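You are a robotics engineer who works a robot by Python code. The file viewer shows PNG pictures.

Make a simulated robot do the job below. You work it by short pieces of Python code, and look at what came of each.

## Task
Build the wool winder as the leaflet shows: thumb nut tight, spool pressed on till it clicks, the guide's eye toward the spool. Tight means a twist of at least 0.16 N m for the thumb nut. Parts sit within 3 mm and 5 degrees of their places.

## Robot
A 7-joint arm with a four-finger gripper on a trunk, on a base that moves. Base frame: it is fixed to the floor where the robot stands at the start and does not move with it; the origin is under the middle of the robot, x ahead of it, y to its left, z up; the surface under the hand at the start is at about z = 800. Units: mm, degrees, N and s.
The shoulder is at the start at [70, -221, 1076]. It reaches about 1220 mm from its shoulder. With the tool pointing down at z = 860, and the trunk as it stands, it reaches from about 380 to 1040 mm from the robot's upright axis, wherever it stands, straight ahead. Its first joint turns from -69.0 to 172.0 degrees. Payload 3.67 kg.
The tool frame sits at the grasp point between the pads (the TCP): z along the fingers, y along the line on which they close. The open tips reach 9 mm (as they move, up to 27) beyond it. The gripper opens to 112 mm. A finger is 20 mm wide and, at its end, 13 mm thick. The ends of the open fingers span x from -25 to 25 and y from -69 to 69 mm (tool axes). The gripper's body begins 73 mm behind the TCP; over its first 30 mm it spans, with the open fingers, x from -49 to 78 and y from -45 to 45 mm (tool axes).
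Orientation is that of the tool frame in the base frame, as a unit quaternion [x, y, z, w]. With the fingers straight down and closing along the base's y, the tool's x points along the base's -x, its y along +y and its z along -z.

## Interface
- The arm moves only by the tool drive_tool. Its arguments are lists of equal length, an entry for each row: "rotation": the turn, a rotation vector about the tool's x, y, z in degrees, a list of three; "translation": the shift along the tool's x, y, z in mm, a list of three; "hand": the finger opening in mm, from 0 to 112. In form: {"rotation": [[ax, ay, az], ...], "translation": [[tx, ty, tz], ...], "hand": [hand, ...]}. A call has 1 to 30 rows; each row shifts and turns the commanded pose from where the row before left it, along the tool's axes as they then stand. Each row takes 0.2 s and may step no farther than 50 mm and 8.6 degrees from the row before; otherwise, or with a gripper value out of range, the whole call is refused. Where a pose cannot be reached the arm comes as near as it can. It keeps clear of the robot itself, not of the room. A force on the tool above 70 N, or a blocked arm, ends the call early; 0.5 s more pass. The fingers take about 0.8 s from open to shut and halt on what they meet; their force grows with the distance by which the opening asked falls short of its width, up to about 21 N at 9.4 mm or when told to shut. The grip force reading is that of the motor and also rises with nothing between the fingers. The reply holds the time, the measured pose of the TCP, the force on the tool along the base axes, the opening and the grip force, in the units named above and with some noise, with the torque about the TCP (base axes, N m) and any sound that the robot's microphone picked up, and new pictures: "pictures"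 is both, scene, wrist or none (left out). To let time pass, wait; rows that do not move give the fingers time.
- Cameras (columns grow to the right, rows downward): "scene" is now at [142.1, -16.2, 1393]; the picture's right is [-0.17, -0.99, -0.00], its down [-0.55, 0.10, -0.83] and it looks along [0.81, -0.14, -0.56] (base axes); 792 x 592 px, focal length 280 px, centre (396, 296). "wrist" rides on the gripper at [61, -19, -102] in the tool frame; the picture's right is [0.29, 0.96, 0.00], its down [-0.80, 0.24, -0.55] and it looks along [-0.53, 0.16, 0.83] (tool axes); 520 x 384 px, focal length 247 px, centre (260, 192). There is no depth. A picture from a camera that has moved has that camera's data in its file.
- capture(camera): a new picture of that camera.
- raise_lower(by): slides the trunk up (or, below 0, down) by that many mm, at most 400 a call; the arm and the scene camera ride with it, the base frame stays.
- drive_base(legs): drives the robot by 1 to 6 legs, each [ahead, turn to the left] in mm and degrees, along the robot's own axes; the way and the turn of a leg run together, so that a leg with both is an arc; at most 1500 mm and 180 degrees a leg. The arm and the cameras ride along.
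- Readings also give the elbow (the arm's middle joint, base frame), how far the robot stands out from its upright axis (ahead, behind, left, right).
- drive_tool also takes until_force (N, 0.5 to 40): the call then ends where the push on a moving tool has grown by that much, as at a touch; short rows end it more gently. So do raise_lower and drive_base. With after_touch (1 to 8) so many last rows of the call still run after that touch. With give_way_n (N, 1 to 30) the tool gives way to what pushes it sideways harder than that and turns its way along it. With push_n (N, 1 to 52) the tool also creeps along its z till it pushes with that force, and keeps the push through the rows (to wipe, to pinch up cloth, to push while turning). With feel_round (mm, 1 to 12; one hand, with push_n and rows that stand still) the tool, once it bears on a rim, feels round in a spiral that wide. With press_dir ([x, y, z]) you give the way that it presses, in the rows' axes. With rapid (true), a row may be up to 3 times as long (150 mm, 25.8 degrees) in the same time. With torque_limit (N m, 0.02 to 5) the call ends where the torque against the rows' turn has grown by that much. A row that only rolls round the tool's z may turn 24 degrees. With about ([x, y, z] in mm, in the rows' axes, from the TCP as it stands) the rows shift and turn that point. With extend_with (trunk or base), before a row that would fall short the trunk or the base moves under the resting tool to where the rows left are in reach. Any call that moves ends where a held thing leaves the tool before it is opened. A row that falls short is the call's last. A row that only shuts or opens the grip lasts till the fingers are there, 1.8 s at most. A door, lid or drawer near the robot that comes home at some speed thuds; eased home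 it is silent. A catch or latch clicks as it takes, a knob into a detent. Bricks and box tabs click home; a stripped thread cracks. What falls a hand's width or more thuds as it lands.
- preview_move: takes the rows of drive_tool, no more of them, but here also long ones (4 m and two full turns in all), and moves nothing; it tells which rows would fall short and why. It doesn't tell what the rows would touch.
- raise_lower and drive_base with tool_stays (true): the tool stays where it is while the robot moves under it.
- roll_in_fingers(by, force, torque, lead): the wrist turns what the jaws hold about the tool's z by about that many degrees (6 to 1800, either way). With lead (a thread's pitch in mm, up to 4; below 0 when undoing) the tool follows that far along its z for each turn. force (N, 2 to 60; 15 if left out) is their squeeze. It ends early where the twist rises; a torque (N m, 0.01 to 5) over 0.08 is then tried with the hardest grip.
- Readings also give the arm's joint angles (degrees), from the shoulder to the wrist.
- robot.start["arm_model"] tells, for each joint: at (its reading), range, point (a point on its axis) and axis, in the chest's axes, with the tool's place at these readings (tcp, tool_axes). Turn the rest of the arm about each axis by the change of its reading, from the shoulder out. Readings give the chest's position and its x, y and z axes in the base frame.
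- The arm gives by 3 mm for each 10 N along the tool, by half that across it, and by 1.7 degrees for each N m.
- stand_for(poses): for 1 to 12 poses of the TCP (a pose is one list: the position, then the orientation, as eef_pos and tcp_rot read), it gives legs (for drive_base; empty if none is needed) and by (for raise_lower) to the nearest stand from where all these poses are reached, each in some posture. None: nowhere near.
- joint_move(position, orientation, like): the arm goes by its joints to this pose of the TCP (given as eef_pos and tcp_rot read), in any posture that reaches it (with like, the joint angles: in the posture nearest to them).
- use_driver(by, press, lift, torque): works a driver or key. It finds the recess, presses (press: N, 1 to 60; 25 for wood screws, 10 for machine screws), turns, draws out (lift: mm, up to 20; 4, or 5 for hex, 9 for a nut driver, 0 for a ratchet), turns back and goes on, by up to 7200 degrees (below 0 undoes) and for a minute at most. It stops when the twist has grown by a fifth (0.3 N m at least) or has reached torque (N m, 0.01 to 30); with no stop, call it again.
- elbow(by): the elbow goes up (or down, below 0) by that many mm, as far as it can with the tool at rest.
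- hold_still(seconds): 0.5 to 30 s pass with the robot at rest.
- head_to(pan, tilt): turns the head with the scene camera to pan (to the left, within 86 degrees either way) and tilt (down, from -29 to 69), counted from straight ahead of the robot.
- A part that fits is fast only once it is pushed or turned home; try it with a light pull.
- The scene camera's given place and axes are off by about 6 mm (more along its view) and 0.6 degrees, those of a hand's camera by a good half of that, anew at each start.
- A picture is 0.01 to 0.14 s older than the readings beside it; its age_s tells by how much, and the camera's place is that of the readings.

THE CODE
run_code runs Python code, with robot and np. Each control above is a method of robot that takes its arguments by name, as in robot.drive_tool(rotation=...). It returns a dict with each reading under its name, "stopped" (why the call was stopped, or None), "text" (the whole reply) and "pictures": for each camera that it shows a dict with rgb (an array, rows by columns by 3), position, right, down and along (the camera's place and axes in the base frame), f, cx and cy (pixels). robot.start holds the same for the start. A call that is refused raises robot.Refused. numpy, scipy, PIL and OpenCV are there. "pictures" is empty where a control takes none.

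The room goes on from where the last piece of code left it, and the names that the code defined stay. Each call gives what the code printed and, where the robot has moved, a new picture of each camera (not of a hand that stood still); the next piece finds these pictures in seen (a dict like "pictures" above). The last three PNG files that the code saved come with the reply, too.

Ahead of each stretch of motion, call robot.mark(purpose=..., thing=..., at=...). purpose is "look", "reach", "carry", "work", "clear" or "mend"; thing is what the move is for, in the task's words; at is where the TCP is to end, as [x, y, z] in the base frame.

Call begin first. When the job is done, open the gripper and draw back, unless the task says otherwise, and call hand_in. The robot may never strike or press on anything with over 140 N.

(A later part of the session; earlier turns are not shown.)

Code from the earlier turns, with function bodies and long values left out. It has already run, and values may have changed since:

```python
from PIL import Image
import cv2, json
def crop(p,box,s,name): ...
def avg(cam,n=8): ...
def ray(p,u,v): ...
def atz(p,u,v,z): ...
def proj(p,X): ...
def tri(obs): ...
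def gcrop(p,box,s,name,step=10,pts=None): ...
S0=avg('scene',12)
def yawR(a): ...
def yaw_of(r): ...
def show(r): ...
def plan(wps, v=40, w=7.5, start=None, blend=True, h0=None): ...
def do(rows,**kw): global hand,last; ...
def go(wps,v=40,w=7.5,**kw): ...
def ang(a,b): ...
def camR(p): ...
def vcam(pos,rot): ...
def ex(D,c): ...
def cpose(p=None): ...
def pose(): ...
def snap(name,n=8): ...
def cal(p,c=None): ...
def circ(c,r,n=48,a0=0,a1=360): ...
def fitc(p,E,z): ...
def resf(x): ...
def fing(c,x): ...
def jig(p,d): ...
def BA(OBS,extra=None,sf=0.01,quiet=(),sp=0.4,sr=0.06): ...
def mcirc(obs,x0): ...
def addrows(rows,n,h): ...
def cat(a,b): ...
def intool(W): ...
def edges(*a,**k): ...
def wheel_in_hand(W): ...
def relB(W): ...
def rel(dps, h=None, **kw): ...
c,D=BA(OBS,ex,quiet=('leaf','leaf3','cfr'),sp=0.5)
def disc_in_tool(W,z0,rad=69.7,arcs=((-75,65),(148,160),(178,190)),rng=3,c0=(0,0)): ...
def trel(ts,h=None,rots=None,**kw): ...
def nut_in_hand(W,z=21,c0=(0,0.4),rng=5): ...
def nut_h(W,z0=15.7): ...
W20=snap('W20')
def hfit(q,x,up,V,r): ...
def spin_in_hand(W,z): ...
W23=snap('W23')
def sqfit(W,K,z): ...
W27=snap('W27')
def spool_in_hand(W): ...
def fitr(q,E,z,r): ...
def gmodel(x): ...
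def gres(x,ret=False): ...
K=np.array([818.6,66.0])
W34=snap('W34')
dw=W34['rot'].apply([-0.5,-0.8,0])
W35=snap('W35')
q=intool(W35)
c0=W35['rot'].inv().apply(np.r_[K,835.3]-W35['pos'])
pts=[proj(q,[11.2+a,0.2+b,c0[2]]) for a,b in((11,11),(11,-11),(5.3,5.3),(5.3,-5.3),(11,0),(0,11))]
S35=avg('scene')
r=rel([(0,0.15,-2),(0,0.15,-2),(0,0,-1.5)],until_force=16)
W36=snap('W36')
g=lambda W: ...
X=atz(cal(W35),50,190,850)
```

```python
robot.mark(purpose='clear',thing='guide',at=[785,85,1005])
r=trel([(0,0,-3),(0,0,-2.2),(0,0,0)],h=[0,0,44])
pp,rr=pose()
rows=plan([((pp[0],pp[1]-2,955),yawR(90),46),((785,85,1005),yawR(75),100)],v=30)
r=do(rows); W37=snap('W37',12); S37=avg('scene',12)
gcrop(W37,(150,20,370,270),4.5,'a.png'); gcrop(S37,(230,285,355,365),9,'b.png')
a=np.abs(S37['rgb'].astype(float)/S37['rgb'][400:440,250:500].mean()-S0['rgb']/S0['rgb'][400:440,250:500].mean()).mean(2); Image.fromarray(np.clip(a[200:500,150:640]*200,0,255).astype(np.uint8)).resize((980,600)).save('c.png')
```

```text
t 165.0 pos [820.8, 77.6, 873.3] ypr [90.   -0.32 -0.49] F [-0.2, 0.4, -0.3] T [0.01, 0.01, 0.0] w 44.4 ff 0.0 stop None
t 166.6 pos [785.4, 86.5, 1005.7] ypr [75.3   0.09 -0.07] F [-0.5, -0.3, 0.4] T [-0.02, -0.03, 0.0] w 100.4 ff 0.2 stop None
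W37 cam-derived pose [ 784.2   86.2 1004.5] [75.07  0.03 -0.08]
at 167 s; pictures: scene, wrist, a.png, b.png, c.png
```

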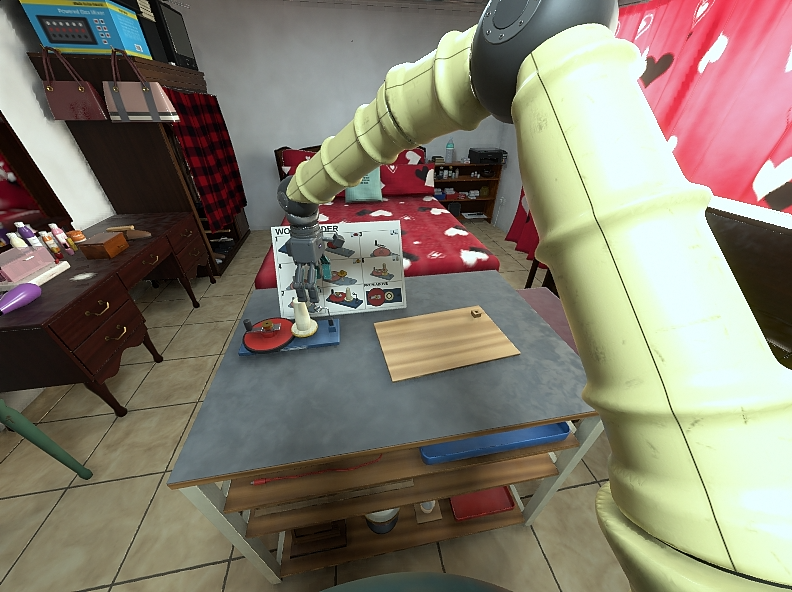

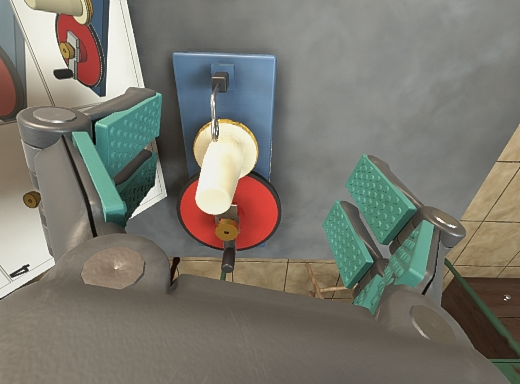

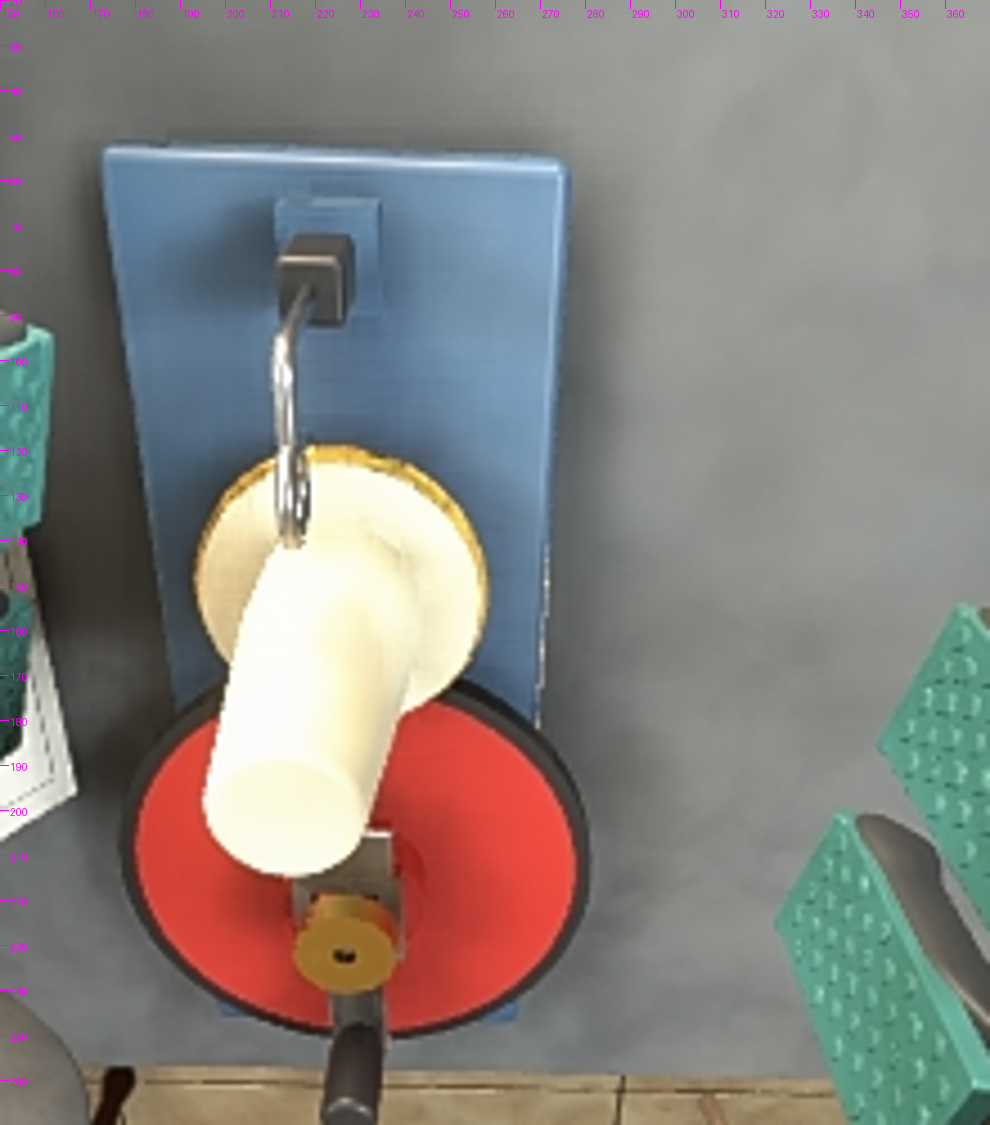

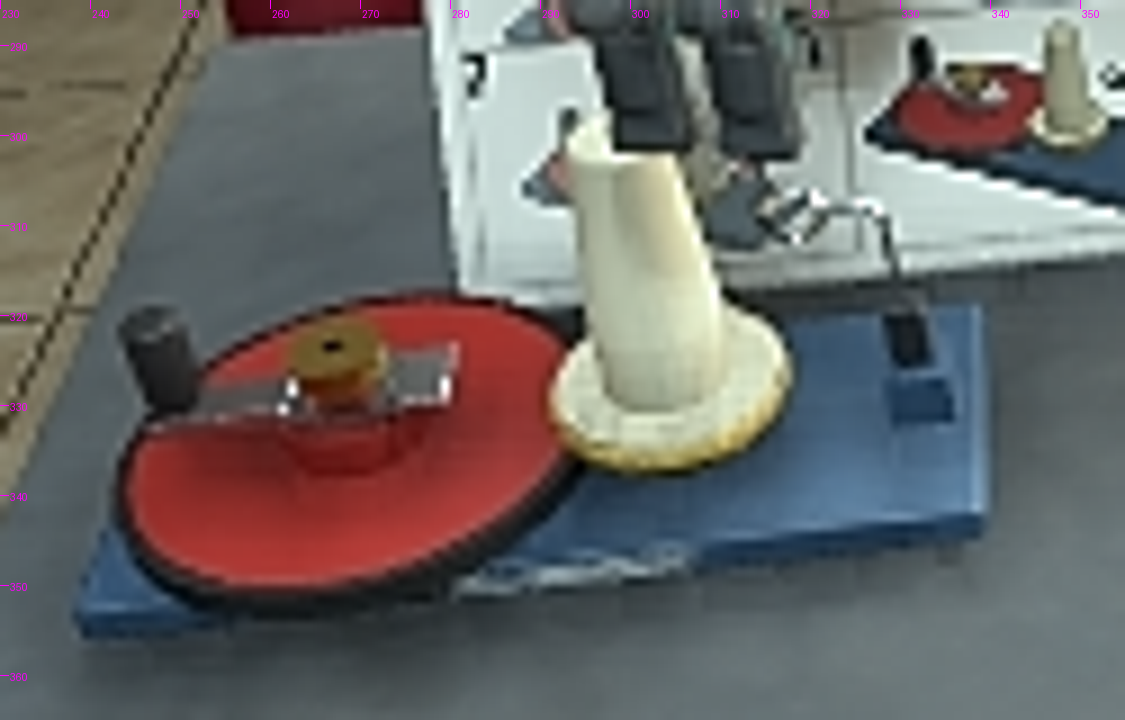

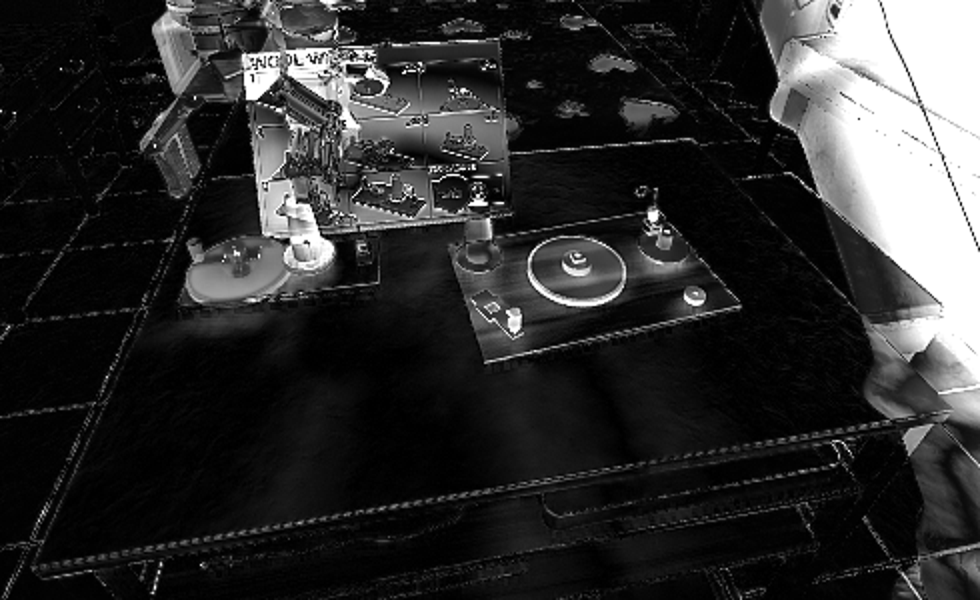

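```python
p=cal(W37)
nut,e=tri([(p,226.6,232.3),(cal(W23),144,197.8),(cal(W20),254.1,171.5),(cal(W27),213.2,214)]); print('nut top',nut.round(1),e,'crank top about 849.5, nut 14 high')
kn=atz(p,227.6,268,884.3); print('knob',kn.round(1),'crank heading',round(ang(nut,kn),1))
a,b=atz(p,212.6,99,896),atz(p,215,141,896); print('guide',a.round(1),b.round(1),'eye heading',round(ang(a,b),1),'block top',atz(p,218.5,84.5,860).round(1))
print('spool top',atz(p,213,201.5,936).round(1),'flange',fitc(p,edges(p,[818.6,145.8,840.5],36,n=50,a0=170,a1=370,rng=1.5),840.5))
print('leaflet corner',atz(p,167,196,803).round(1),'was',D['leaf'].round(1))
```

```text
nut top [818.4 246.  865.2] [array([ 0.7, -0.3]), array([-0.2, -0.5]), array([-0.2,  1. ]), array([-1.1,  0.2])] crank top about 849.5, nut 14 high
knob [817.8 293.3 884.3] crank heading 90.7
guide [820.1  72.6 896. ] [820.6 108.6 896. ] eye heading 89.2 block top [819.9  67.9 860. ]
spool top [818.9 146.4 936. ] flange (array([818.98, 146.62,  36.55]), np.float64(0.14), 44)
leaflet corner [913.5 234.5 803. ] was [913.1 234.  802.4]
at 167 s; pictures: none, as the robot has not moved
```

Request:
hand_in()

```text
Handed in.
```

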